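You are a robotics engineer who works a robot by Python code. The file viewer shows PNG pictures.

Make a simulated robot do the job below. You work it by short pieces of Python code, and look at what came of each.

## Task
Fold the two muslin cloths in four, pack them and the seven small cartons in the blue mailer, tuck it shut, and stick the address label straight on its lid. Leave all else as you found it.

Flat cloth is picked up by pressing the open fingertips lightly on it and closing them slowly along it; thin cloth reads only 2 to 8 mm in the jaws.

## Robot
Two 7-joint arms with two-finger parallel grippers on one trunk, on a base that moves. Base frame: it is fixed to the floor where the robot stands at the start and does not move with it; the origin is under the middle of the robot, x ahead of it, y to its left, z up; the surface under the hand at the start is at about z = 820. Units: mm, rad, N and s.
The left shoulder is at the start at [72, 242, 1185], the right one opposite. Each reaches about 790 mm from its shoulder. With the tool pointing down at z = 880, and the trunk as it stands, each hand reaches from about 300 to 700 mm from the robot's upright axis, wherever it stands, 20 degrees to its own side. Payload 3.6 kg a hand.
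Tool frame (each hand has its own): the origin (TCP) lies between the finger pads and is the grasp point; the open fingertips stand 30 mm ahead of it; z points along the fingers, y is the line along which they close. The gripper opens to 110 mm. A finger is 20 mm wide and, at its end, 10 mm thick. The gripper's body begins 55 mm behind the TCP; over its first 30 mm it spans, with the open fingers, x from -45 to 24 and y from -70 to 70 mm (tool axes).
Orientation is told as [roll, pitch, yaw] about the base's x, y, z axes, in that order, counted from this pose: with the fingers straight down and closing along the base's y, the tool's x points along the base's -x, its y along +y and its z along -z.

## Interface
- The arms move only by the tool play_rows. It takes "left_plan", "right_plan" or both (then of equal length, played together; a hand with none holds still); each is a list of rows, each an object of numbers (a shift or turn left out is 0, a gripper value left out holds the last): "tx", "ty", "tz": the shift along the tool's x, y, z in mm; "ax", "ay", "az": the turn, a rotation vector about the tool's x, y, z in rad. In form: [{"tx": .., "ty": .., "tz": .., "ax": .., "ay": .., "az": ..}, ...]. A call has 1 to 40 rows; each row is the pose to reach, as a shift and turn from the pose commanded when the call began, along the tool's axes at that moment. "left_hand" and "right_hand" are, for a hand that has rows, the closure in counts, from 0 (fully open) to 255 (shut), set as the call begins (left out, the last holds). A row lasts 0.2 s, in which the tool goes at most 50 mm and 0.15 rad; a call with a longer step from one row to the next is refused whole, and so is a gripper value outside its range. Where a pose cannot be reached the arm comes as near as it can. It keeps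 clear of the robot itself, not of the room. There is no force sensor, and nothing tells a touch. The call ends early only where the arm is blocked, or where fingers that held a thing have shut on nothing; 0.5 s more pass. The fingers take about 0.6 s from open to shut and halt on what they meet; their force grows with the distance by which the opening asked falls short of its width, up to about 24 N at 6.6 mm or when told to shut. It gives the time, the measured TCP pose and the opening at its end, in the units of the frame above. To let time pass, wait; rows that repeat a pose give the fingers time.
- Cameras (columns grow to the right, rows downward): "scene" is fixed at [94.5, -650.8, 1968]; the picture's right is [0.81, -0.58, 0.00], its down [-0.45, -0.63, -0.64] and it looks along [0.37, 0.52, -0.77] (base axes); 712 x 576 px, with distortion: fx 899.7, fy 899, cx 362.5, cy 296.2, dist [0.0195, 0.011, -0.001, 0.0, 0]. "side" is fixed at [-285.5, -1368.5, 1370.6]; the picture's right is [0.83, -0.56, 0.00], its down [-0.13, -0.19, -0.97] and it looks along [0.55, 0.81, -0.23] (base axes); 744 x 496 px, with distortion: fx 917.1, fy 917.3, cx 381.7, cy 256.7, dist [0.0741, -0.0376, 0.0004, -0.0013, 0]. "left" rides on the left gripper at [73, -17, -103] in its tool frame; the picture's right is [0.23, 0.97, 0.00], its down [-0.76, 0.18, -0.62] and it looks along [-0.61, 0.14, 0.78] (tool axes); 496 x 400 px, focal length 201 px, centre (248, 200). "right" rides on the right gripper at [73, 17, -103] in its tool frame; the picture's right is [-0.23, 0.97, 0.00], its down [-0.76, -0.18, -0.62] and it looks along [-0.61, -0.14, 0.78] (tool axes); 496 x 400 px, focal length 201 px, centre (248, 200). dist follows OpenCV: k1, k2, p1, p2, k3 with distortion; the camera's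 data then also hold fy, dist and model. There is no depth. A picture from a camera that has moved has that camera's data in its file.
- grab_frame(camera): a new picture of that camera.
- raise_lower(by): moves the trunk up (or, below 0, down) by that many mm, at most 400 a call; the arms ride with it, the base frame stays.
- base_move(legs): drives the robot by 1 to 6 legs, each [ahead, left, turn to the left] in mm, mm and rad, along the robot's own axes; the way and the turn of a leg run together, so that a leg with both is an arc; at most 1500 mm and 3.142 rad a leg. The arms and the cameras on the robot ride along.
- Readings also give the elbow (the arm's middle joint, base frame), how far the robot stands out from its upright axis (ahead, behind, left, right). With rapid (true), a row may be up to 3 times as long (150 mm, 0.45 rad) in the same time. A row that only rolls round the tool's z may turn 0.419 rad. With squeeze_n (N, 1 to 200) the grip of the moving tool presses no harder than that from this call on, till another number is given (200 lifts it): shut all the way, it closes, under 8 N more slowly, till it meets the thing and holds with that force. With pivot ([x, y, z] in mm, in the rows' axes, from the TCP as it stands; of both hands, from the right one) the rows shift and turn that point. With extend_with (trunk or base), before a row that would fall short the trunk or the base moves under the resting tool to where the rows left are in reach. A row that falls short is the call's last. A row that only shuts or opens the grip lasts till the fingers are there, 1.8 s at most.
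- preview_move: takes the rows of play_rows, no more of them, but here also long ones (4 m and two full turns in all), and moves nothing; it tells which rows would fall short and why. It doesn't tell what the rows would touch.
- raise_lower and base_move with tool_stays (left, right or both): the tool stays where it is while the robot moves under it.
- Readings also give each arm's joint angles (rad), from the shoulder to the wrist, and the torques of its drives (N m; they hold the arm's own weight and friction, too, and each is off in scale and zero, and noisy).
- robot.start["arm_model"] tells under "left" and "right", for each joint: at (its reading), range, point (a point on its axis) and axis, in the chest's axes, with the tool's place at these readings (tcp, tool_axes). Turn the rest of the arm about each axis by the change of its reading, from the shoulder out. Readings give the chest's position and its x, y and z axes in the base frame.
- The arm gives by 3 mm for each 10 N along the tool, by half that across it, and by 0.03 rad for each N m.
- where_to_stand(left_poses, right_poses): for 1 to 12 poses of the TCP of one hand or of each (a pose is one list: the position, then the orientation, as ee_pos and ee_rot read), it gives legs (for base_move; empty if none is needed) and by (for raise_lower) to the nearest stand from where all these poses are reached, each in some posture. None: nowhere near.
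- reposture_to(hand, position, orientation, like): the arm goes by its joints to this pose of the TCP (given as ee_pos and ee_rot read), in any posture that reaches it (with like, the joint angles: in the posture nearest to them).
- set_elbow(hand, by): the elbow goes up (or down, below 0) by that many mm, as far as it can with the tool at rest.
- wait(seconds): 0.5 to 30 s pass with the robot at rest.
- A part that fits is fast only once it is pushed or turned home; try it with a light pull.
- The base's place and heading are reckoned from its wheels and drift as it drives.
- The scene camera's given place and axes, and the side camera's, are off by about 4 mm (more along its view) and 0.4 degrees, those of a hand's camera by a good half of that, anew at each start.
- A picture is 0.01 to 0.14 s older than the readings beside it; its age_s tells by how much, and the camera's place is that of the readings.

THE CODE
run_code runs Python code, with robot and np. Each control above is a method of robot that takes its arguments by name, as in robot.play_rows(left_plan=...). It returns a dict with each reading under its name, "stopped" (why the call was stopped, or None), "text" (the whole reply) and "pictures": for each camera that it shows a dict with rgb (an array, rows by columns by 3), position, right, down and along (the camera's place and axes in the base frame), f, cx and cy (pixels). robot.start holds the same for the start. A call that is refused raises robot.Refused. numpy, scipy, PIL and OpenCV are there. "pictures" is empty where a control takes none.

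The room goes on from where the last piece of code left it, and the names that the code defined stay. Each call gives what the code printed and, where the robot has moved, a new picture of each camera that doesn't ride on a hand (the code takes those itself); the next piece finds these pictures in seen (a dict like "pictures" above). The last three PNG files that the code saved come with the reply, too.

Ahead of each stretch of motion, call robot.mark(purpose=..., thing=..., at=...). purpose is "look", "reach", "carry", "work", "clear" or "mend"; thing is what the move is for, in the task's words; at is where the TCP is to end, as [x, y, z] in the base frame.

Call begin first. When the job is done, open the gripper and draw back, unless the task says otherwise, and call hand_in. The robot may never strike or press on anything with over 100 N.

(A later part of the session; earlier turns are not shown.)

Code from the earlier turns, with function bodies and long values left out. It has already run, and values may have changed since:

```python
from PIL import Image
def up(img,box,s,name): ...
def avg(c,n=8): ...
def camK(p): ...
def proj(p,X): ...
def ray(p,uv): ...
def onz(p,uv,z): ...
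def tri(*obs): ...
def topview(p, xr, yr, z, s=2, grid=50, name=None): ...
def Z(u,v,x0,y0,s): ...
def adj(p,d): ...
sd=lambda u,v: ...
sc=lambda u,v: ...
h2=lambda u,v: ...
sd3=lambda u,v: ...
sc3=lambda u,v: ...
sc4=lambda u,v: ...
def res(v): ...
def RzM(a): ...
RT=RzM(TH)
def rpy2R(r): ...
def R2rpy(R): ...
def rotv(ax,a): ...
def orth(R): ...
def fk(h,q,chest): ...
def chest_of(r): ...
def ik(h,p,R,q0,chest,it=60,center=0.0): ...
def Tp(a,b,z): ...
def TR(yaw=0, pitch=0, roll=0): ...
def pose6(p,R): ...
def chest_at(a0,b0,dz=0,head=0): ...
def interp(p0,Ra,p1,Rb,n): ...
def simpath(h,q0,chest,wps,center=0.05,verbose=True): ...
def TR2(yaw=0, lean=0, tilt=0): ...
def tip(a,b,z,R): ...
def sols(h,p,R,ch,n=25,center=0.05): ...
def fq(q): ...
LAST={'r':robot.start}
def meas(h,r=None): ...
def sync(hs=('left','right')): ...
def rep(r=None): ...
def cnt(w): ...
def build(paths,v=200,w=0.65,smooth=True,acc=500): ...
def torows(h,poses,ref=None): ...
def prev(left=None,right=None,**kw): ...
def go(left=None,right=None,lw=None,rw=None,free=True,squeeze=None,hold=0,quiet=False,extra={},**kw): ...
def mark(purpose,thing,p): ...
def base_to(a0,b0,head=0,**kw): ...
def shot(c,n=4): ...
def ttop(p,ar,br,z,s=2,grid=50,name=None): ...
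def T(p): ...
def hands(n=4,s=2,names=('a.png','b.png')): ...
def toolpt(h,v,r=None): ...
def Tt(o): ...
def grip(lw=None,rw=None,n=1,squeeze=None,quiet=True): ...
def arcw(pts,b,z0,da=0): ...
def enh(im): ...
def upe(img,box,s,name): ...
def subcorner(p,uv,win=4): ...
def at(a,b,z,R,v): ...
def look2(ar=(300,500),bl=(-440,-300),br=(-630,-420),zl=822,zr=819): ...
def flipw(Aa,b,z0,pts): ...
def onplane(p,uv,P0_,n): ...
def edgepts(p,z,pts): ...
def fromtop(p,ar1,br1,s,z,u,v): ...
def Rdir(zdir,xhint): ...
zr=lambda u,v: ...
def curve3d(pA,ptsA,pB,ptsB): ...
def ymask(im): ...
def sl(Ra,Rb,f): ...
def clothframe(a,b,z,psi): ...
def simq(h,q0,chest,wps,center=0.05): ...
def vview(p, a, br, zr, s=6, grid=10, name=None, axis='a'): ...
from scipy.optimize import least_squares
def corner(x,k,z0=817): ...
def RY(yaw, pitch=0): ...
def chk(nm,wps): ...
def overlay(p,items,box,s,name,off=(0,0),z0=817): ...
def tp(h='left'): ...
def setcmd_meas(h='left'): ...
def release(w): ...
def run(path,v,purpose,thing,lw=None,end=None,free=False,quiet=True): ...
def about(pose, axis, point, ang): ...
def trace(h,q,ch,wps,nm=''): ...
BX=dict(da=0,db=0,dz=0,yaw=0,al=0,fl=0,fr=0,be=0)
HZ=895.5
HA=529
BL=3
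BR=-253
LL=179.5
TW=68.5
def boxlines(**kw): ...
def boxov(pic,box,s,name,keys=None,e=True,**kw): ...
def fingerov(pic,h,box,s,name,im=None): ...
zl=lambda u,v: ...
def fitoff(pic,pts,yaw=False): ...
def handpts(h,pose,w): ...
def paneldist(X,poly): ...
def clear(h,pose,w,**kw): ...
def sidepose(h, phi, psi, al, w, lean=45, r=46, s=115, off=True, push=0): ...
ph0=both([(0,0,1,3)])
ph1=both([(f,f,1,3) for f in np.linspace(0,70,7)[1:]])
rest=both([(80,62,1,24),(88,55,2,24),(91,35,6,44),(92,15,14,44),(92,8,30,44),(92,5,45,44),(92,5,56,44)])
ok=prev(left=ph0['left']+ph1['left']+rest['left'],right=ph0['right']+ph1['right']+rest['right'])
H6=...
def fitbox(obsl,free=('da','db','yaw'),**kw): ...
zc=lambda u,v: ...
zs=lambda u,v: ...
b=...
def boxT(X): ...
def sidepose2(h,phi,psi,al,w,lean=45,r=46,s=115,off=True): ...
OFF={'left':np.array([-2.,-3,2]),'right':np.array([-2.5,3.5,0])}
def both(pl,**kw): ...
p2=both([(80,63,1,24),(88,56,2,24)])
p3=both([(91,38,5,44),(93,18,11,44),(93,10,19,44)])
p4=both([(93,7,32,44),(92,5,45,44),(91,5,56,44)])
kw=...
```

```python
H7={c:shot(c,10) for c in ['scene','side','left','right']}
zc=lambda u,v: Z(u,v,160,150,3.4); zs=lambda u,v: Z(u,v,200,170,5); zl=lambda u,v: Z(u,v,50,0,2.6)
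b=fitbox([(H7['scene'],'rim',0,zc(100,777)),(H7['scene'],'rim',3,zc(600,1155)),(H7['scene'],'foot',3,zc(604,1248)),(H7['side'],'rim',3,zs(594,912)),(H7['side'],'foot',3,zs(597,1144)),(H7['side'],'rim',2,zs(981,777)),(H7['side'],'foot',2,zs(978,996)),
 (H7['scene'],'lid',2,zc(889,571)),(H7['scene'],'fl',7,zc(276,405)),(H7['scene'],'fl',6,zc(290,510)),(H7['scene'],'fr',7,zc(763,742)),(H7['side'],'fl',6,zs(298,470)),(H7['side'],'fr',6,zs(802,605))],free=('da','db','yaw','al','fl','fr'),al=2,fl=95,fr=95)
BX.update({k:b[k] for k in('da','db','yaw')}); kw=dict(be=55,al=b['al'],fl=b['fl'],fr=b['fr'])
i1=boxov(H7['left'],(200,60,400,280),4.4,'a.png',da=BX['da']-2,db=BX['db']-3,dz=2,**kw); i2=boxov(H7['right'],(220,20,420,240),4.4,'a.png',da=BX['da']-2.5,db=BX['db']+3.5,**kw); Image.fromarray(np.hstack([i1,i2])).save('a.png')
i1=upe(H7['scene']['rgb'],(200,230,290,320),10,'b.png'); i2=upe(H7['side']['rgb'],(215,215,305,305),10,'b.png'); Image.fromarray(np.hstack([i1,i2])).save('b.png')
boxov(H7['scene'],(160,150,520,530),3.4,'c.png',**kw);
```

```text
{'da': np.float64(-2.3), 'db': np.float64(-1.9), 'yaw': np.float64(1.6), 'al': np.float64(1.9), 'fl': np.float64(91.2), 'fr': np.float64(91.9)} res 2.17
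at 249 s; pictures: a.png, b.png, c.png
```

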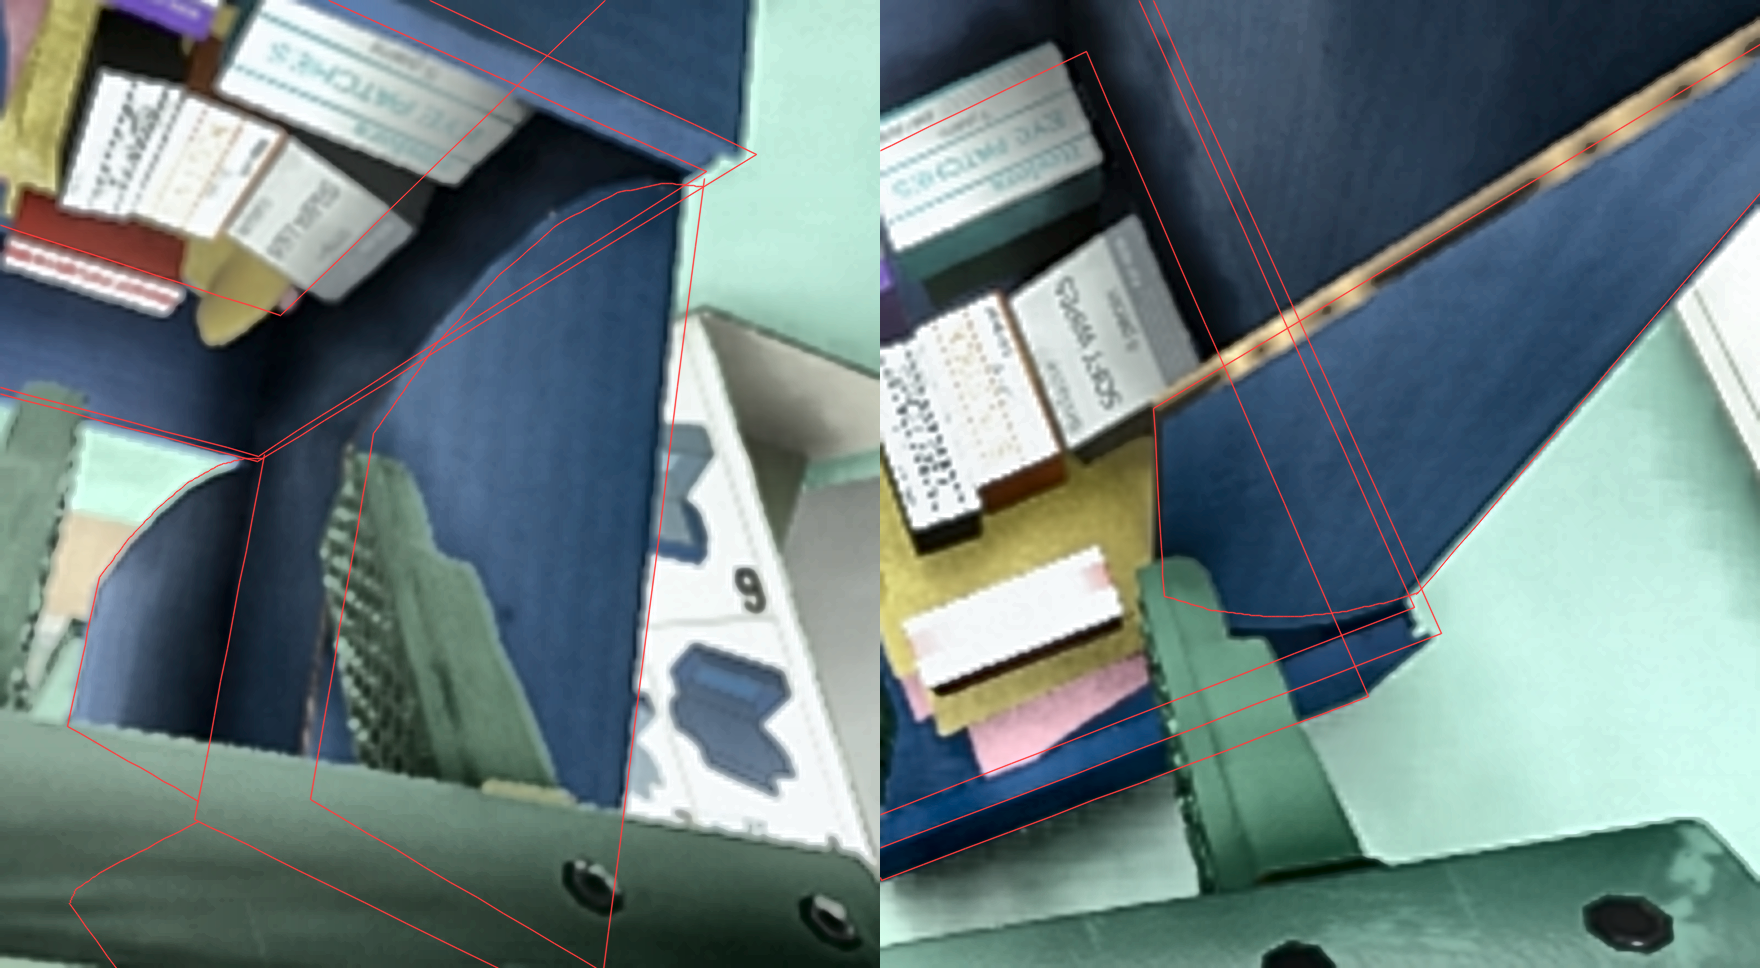

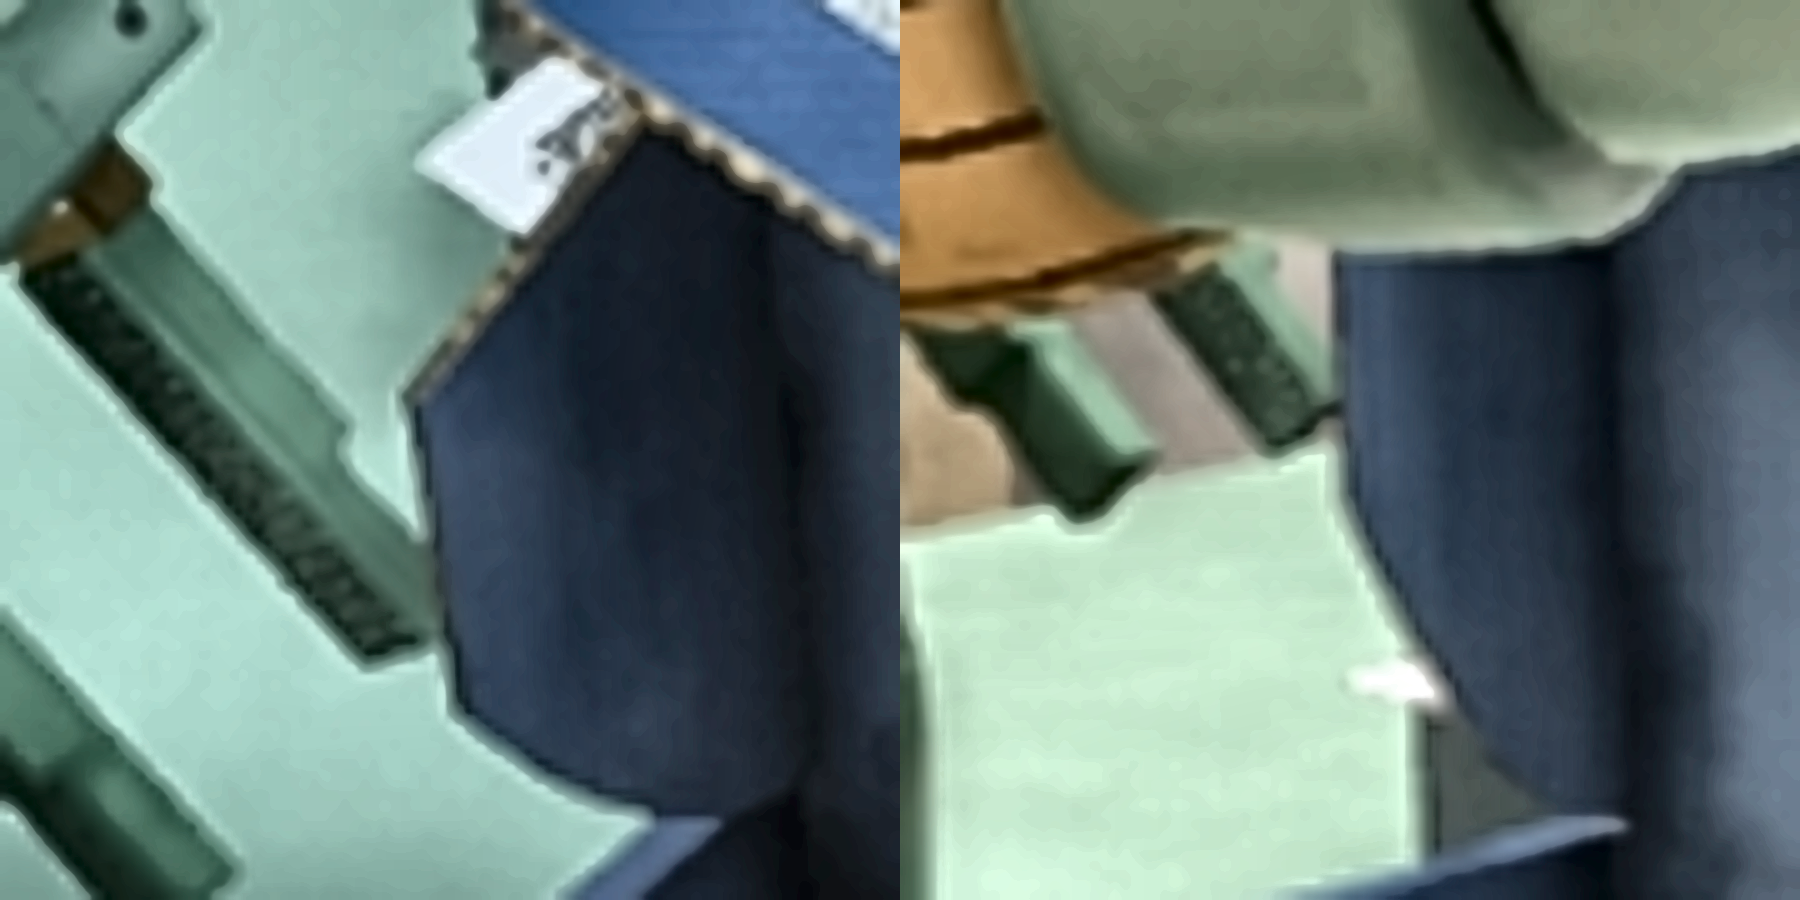

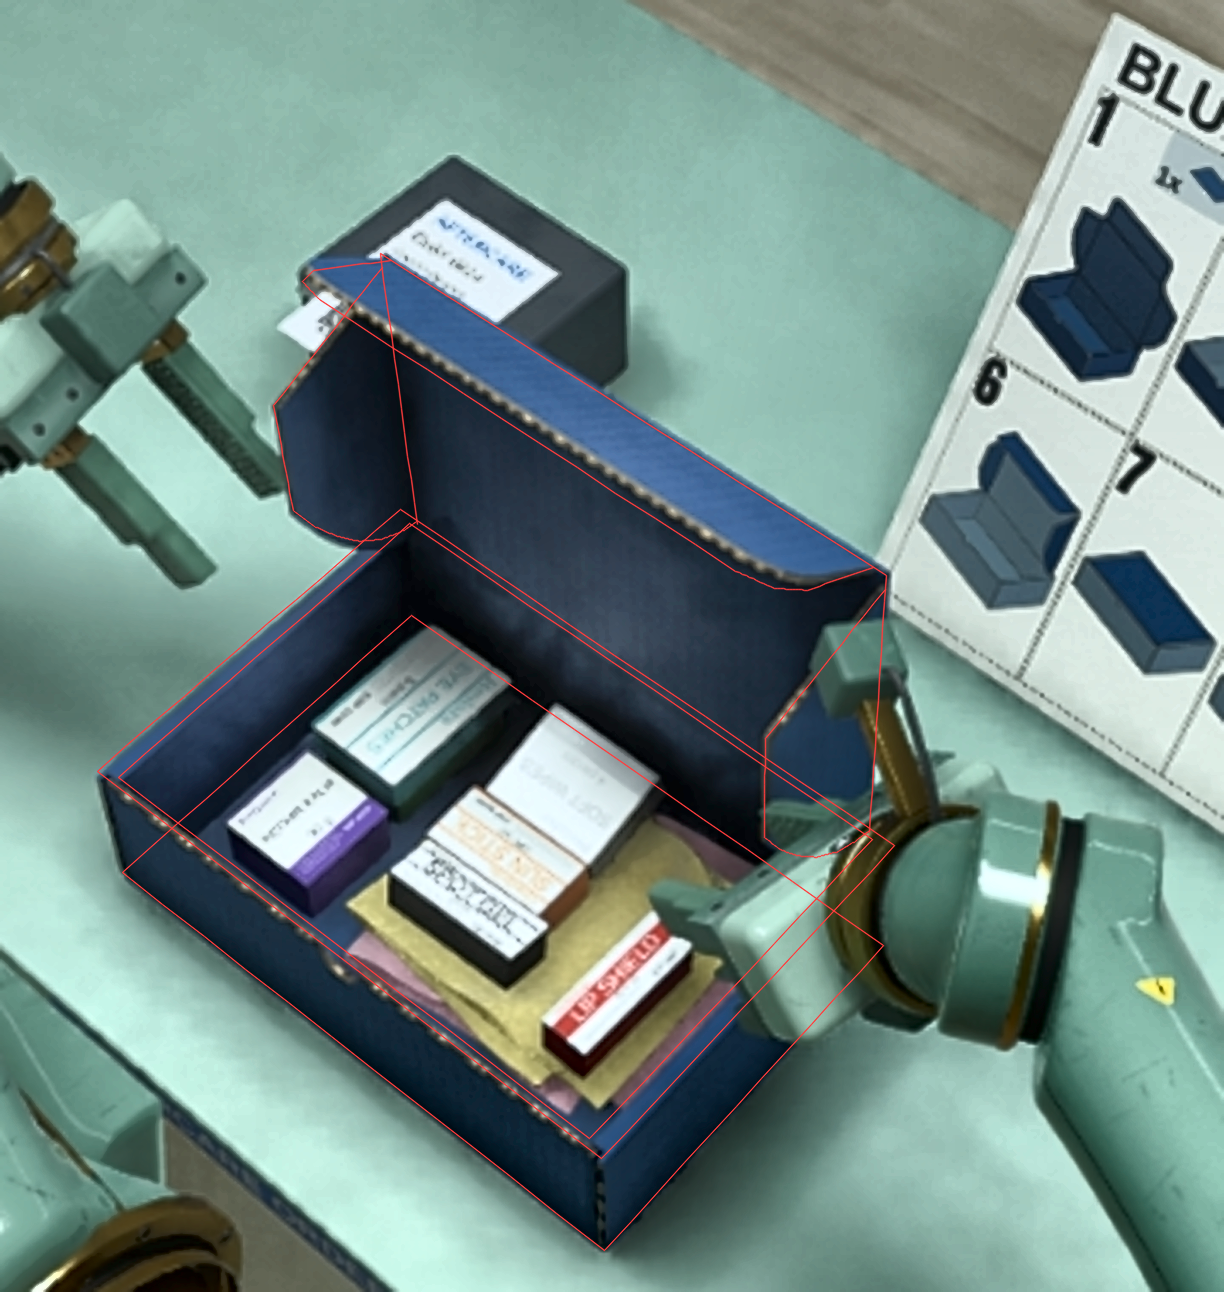

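```python
p5=both([(91,6,2,44)],r=60,s=108); p6=both([(83,-3,2,44)],r=44,s=122)
P={h:p5[h]+p6[h] for h in p5}
for h in P: print([np.round(T(p[0]+30*p[1][:,2])).tolist() for p in P[h]])
if prev(**P):
    mark('mend','side flaps of the mailer',P['left'][-1][0])
    go(**P,v=60,w=.6,free=False)
    H8={c:shot(c,6) for c in ['scene','side','left','right']}
    kw=dict(be=53,al=1,fl=91,fr=91)
    i1=boxov(H8['left'],(50,0,400,280),2.6,'a.png',da=BX['da']-2,db=BX['db']-3,dz=2,**kw); i2=boxov(H8['right'],(50,0,400,280),2.6,'a.png',da=BX['da']-2.5,db=BX['db']+3.5,**kw); Image.fromarray(np.hstack([i1,i2])).save('a.png')
    boxov(H8['side'],(200,170,440,400),5,'b.png',**kw); boxov(H8['scene'],(160,150,520,530),3.4,'c.png',**kw);
```

```text
[[435.0, 3.0, 1003.0], [452.0, 13.0, 1018.0]]
[[442.0, -256.0, 1001.0], [459.0, -265.0, 1016.0]]
rows 4 | every row is in reach
t 250.4 stopped: None
left  tcp [ 450.5   33.9 1039.4] tip [ 450.1   12.7 1018.2] w 44.2 q  1.16  1.03 -0.92  2.05  2.30 -1.44 -0.30 elbow [ 258.4  371.4 1104.8] dev [-1.9 -0.2  0.3] [-0.1 -0.3  0.1]
right tcp [ 459.9 -285.9 1037.7] tip [ 458.2 -264.7 1016.5] w 44.2 q  1.98  1.05 -1.94  1.98 -1.11  1.03 -1.33 elbow [ 270.8 -623.8 1221.1] dev [-1.   0.3  0.6] [ 0.1  0.2 -0.1]
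at 250 s; pictures: scene, side, a.png, b.png, c.png
```

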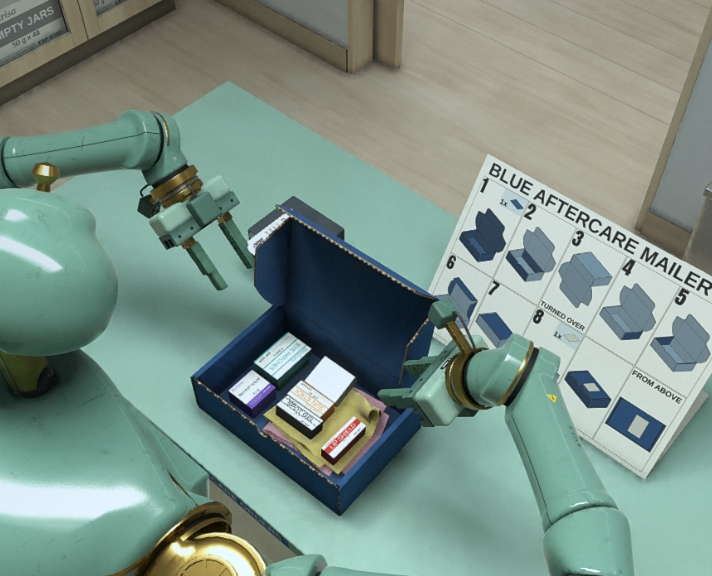

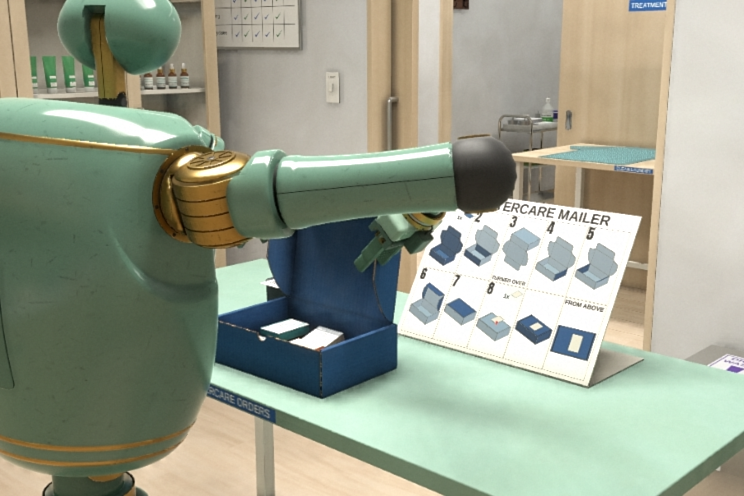

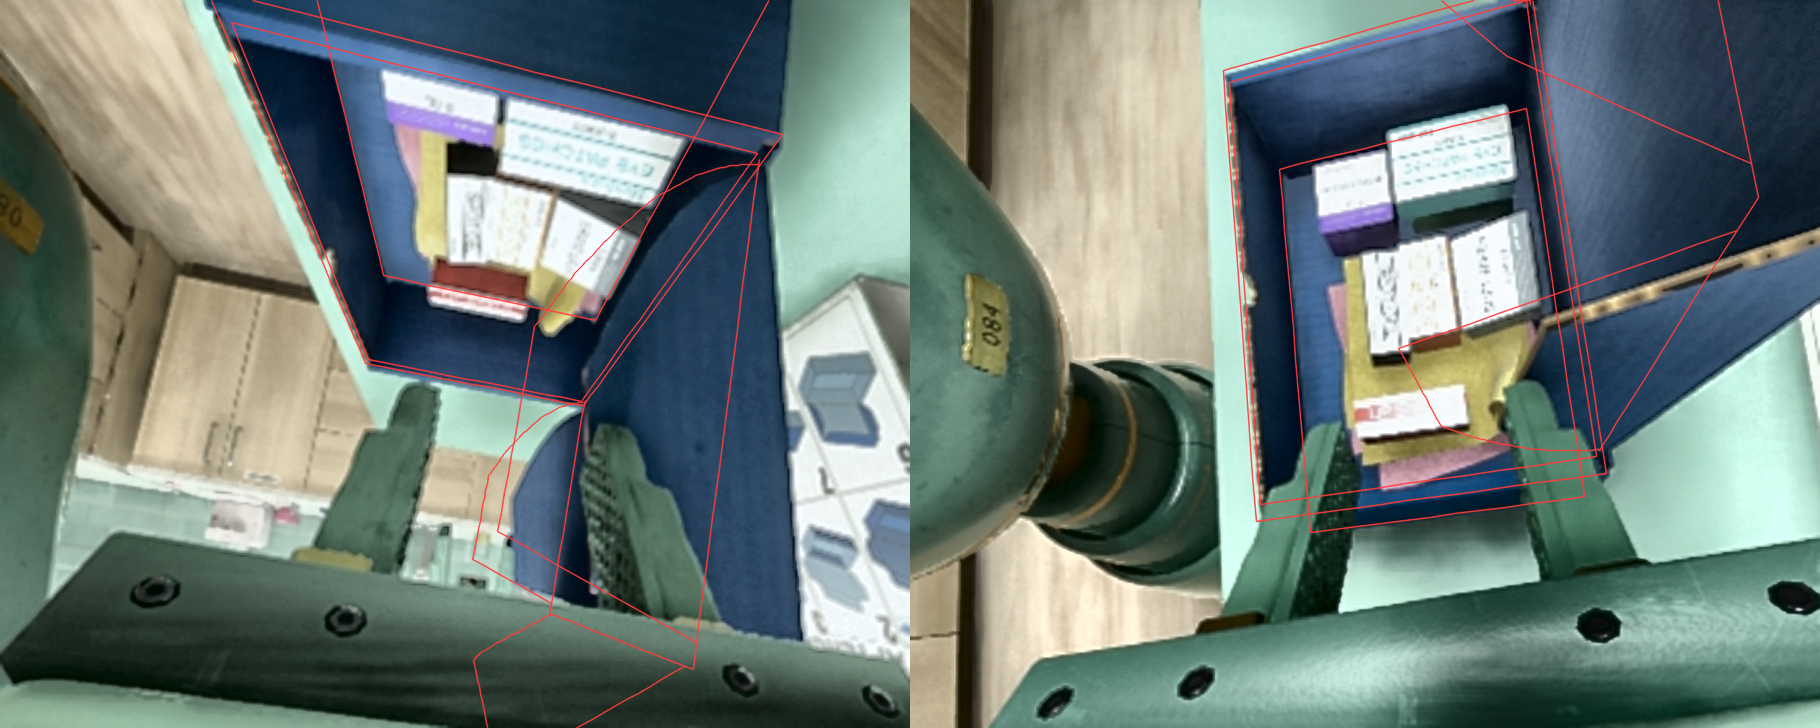

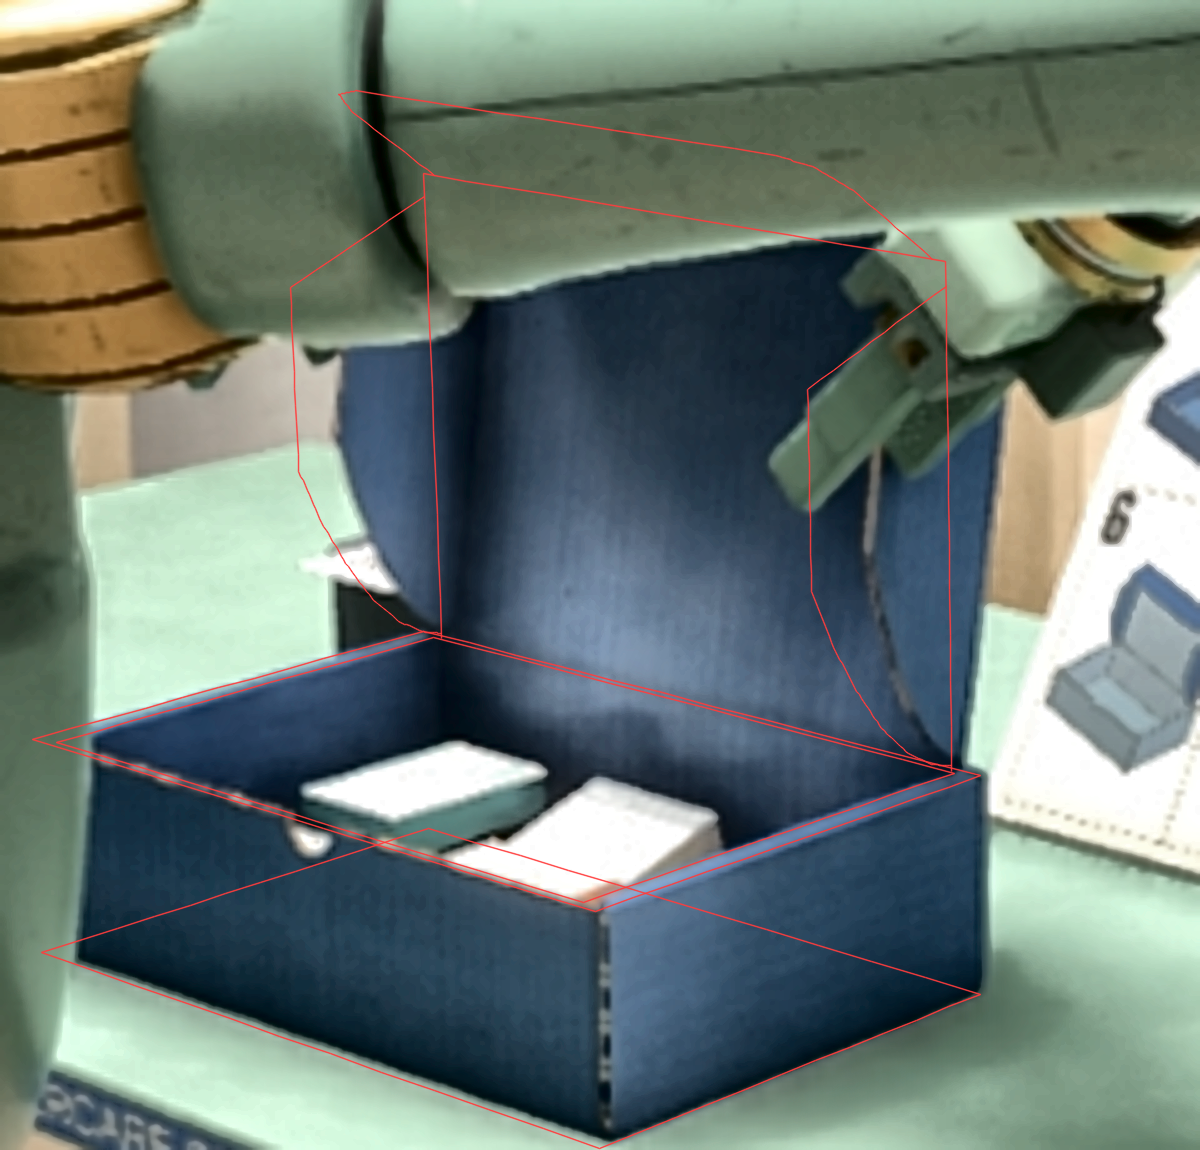

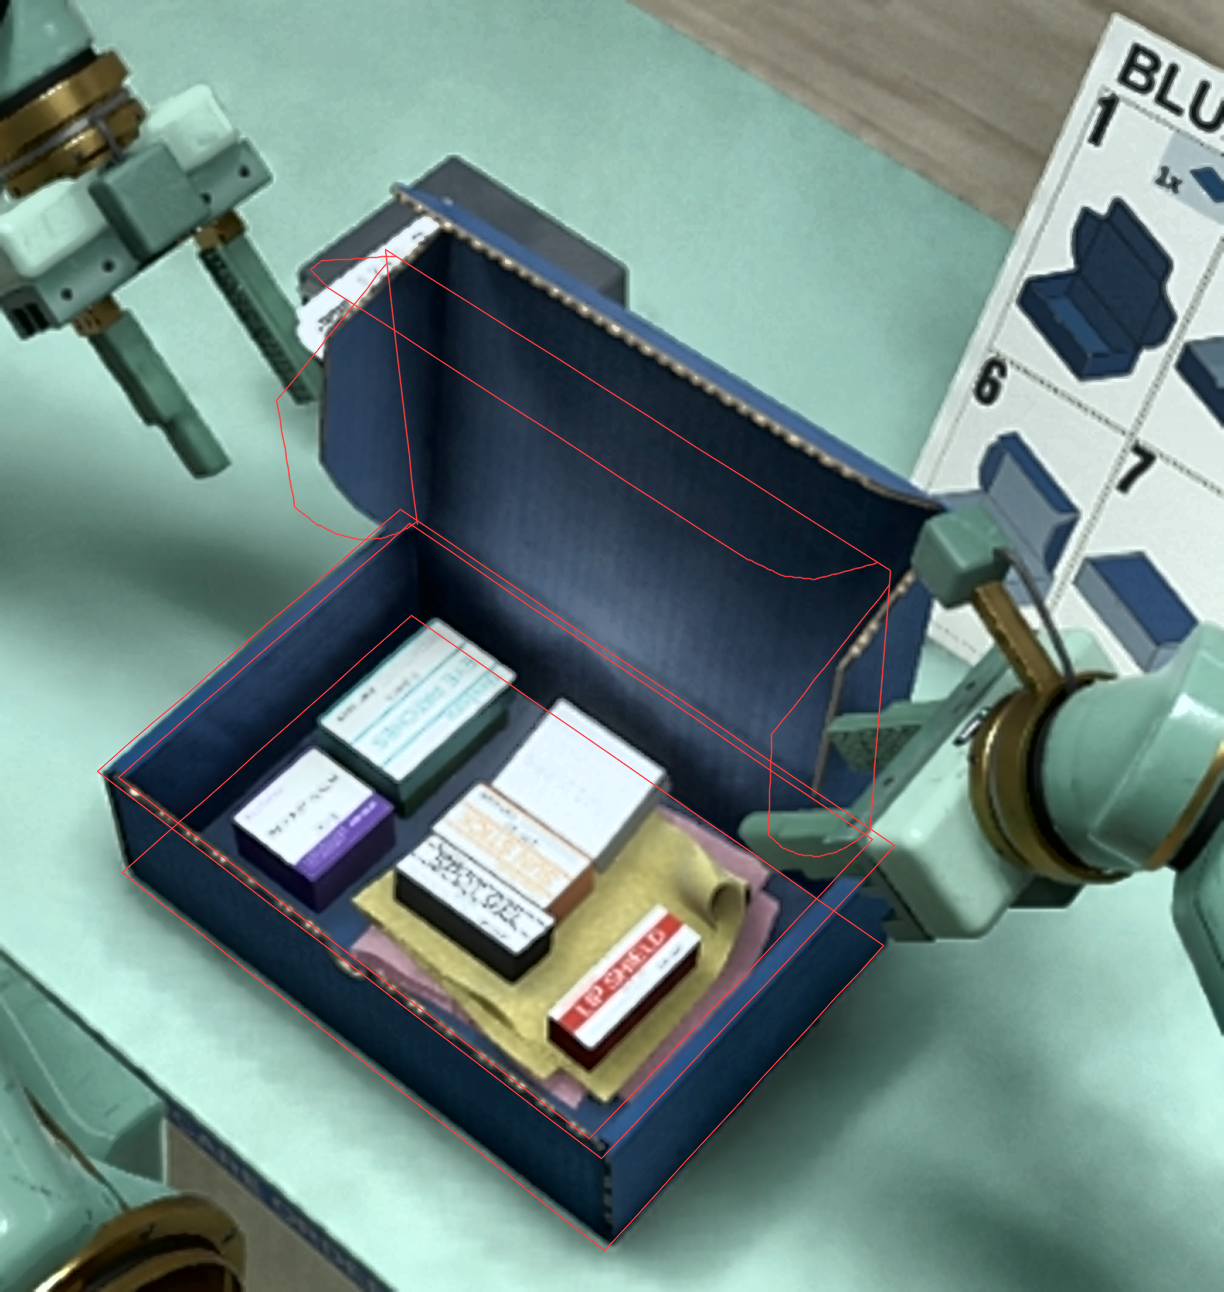

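```python
H9={c:shot(c,3) for c in ['scene','side','left','right']}
rep()
print(BX)
up(H9['scene']['rgb'],(160,150,520,530),3,'s1.png')
up(H9['side']['rgb'],(200,170,440,400),4.5,'s2.png')
```

```text
t 250.4 stopped: None
left  tcp [ 450.5   33.9 1039.4] tip [ 450.1   12.7 1018.2] w 44.2 q  1.16  1.03 -0.92  2.05  2.30 -1.44 -0.30 elbow [ 258.4  371.4 1104.8] dev [-1.9 -0.2  0.3] [-0.1 -0.3  0.1]
right tcp [ 459.9 -285.9 1037.7] tip [ 458.2 -264.7 1016.5] w 44.2 q  1.98  1.05 -1.94  1.98 -1.11  1.03 -1.33 elbow [ 270.8 -623.8 1221.1] dev [-1.   0.3  0.6] [ 0.1  0.2 -0.1]
{'da': np.float64(-2.2614771880166704), 'db': np.float64(-1.9258593445576422), 'dz': 0, 'yaw': np.float64(1.574751329562677), 'al': 0, 'fl': 0, 'fr': 0, 'be': 0}
at 250 s; pictures: s1.png, s2.png
```

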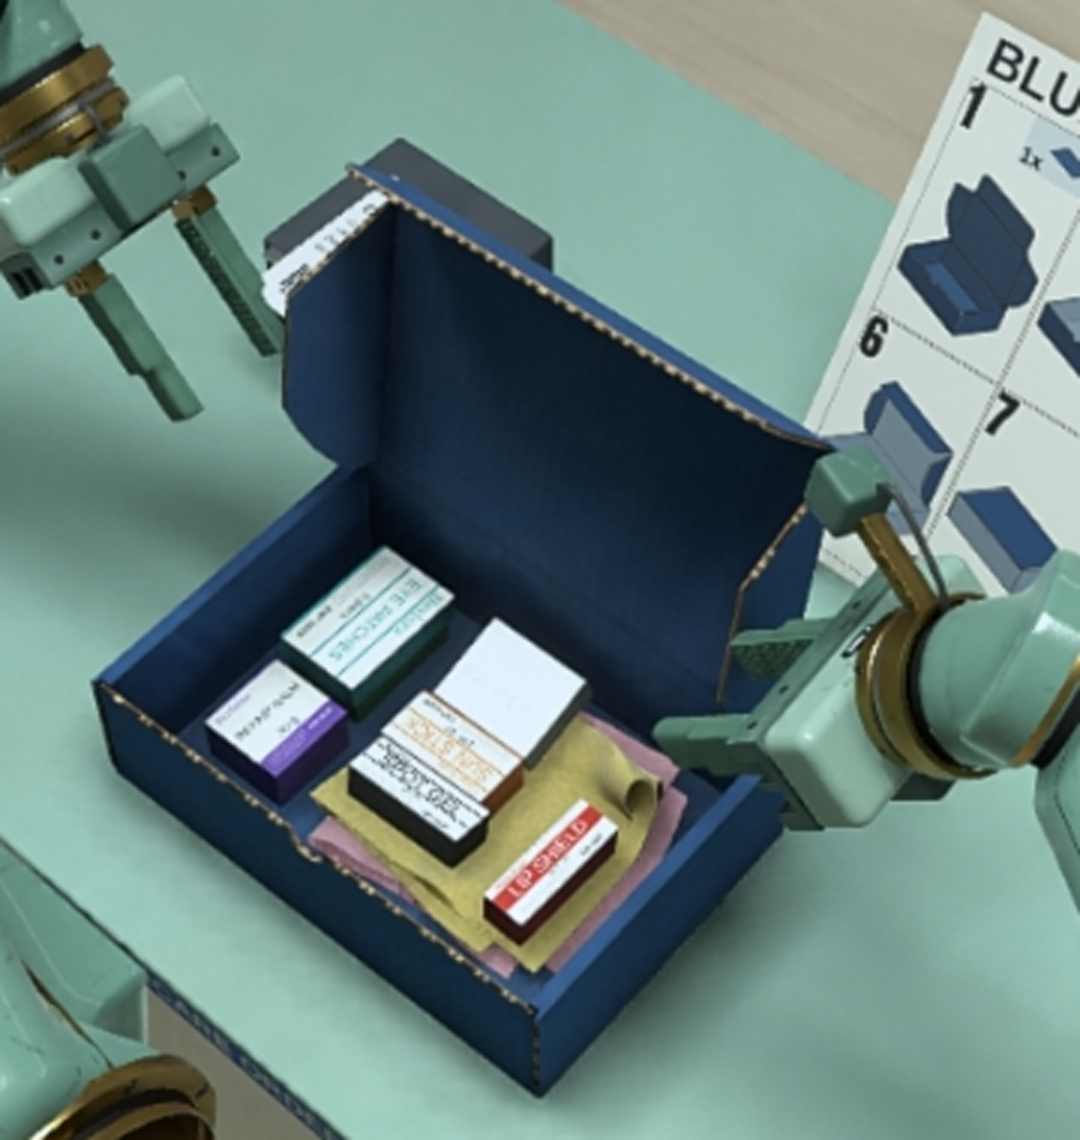

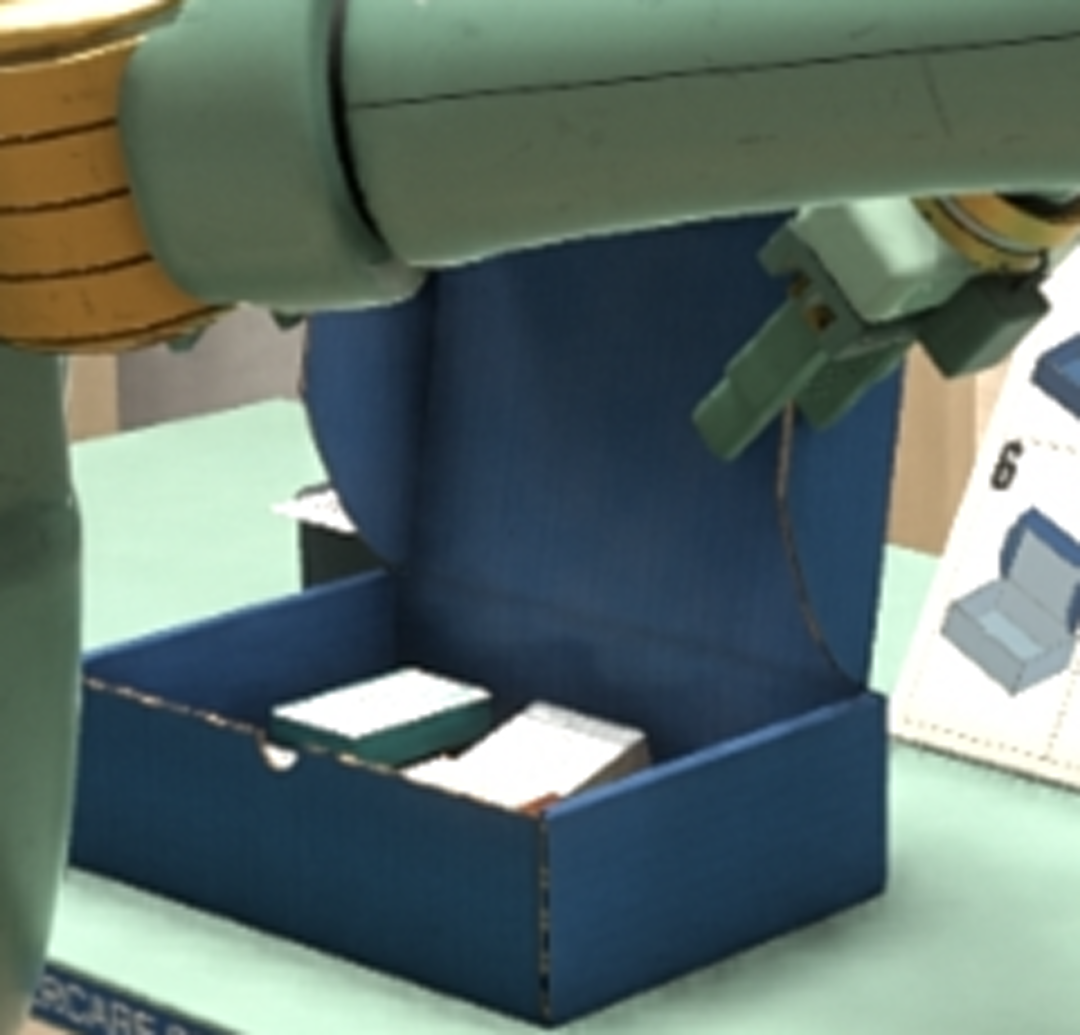

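```python
upe(H9['left']['rgb'],(0,0,496,400),2.2,'s1.png')
upe(H9['right']['rgb'],(0,0,496,400),2.2,'s2.png')
print(HA,HZ,LL,BL,BR,TW,OFF)
```

```text
529 895.5 179.5 3 -253 68.5 {'left': array([-2., -3.,  2.]), 'right': array([-2.5,  3.5,  0. ])}
at 250 s; pictures: s1.png, s2.png
```

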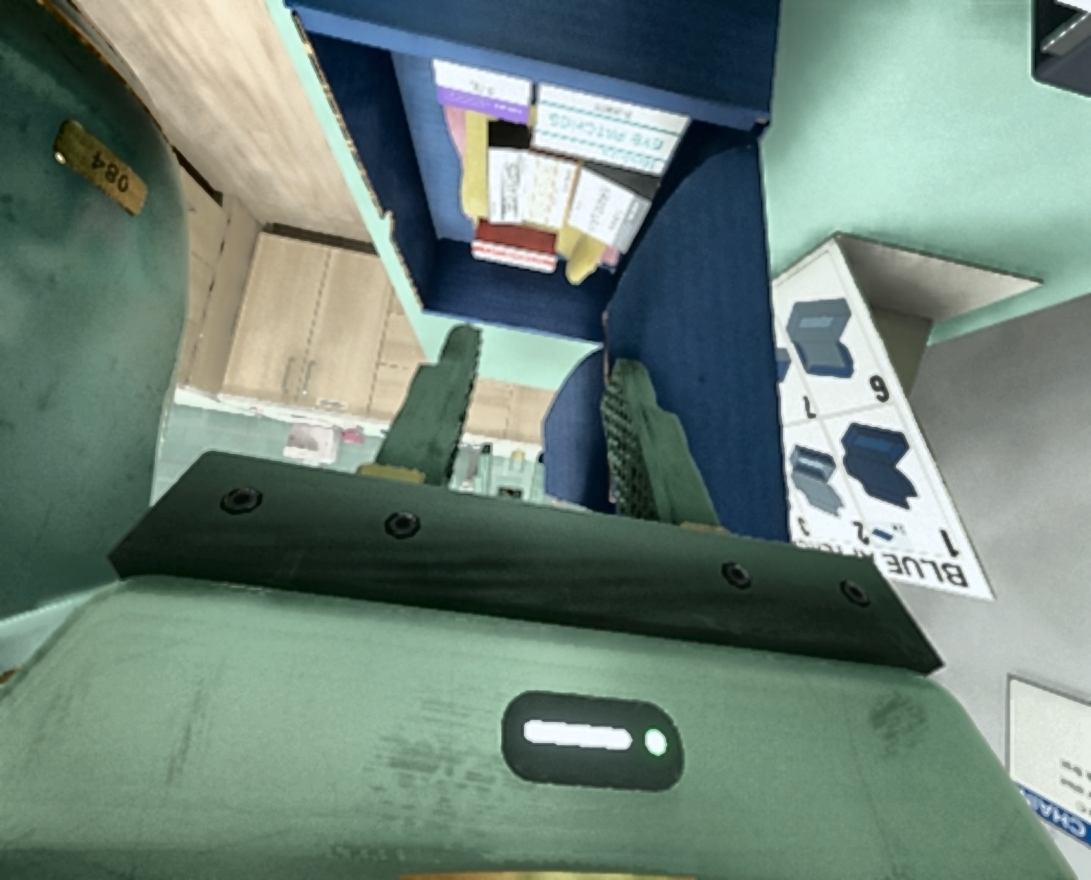

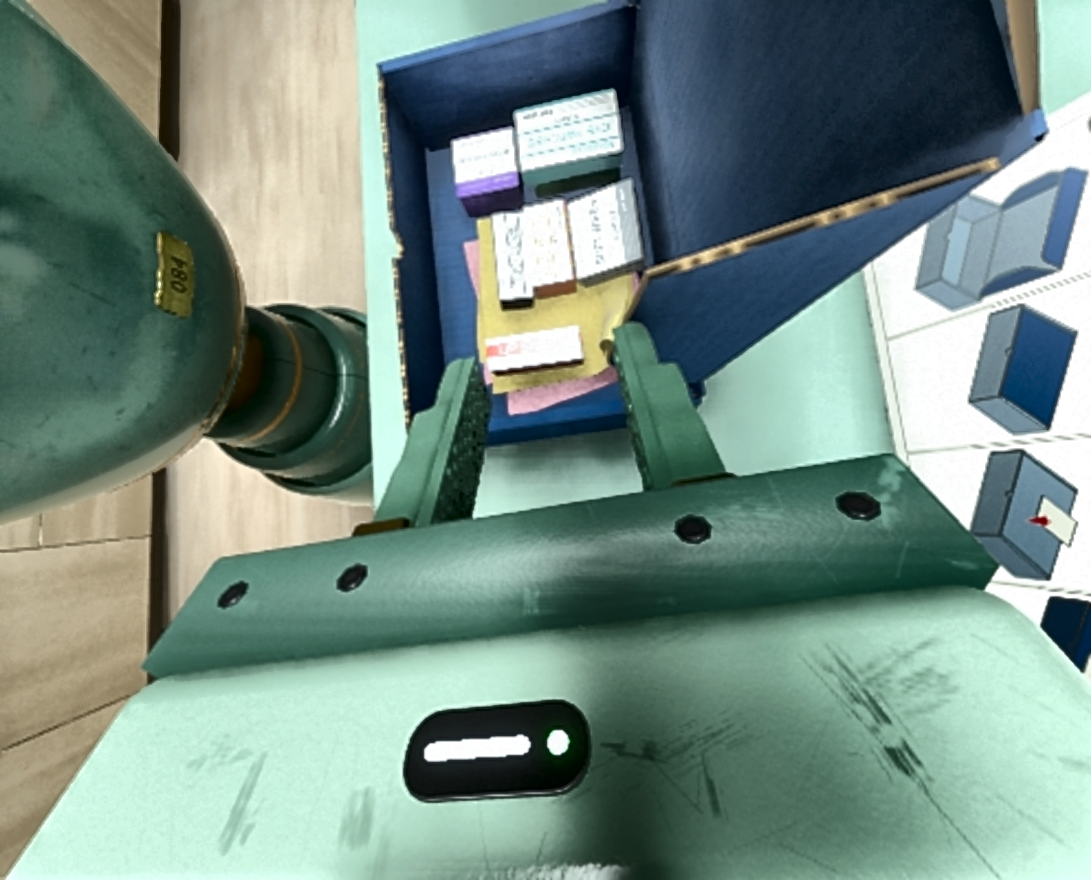

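```python
S=H9['scene'];D=H9['side'];Lc=H9['left'];Rc=H9['right']
zs=lambda u,v:Z(u,v,160,150,3); zd=lambda u,v:Z(u,v,200,170,4.5); zh=lambda u,v:Z(u,v,0,0,2.2)
o=[(S,'rim',0,zs(94,683)),(S,'rim',3,zs(538,1011)),(S,'foot',3,zs(539,1097)),(D,'rim',3,zd(544,812)),(D,'rim',2,zd(885,697)),(D,'foot',3,zd(548,1028)),(D,'foot',2,zd(887,889))]
f=fitbox(o)
BX.update(f)
f2=fitbox([(S,'fl',7,zs(289,292)),(S,'fl',6,zs(283,400)),(S,'fr',7,zs(741,590)),(S,'fr',6,zs(720,695))],free=('al','fl','fr'),al=-8,fl=85,fr=85)
boxov(S,(160,150,520,530),3,'s1.png',be=53,**f2)
boxov(Rc,(0,0,496,400),2.2,'s2.png',be=53,**f2)
boxov(Lc,(0,0,496,400),2.2,'s3.png',be=53,**f2)
```

```text
{'da': np.float64(1.1), 'db': np.float64(-1.3), 'yaw': np.float64(2.2)} res 1.73
{'al': np.float64(-10.4), 'fl': np.float64(89.6), 'fr': np.float64(85.7)} res 1.4
at 250 s; pictures: s1.png, s2.png, s3.png
```

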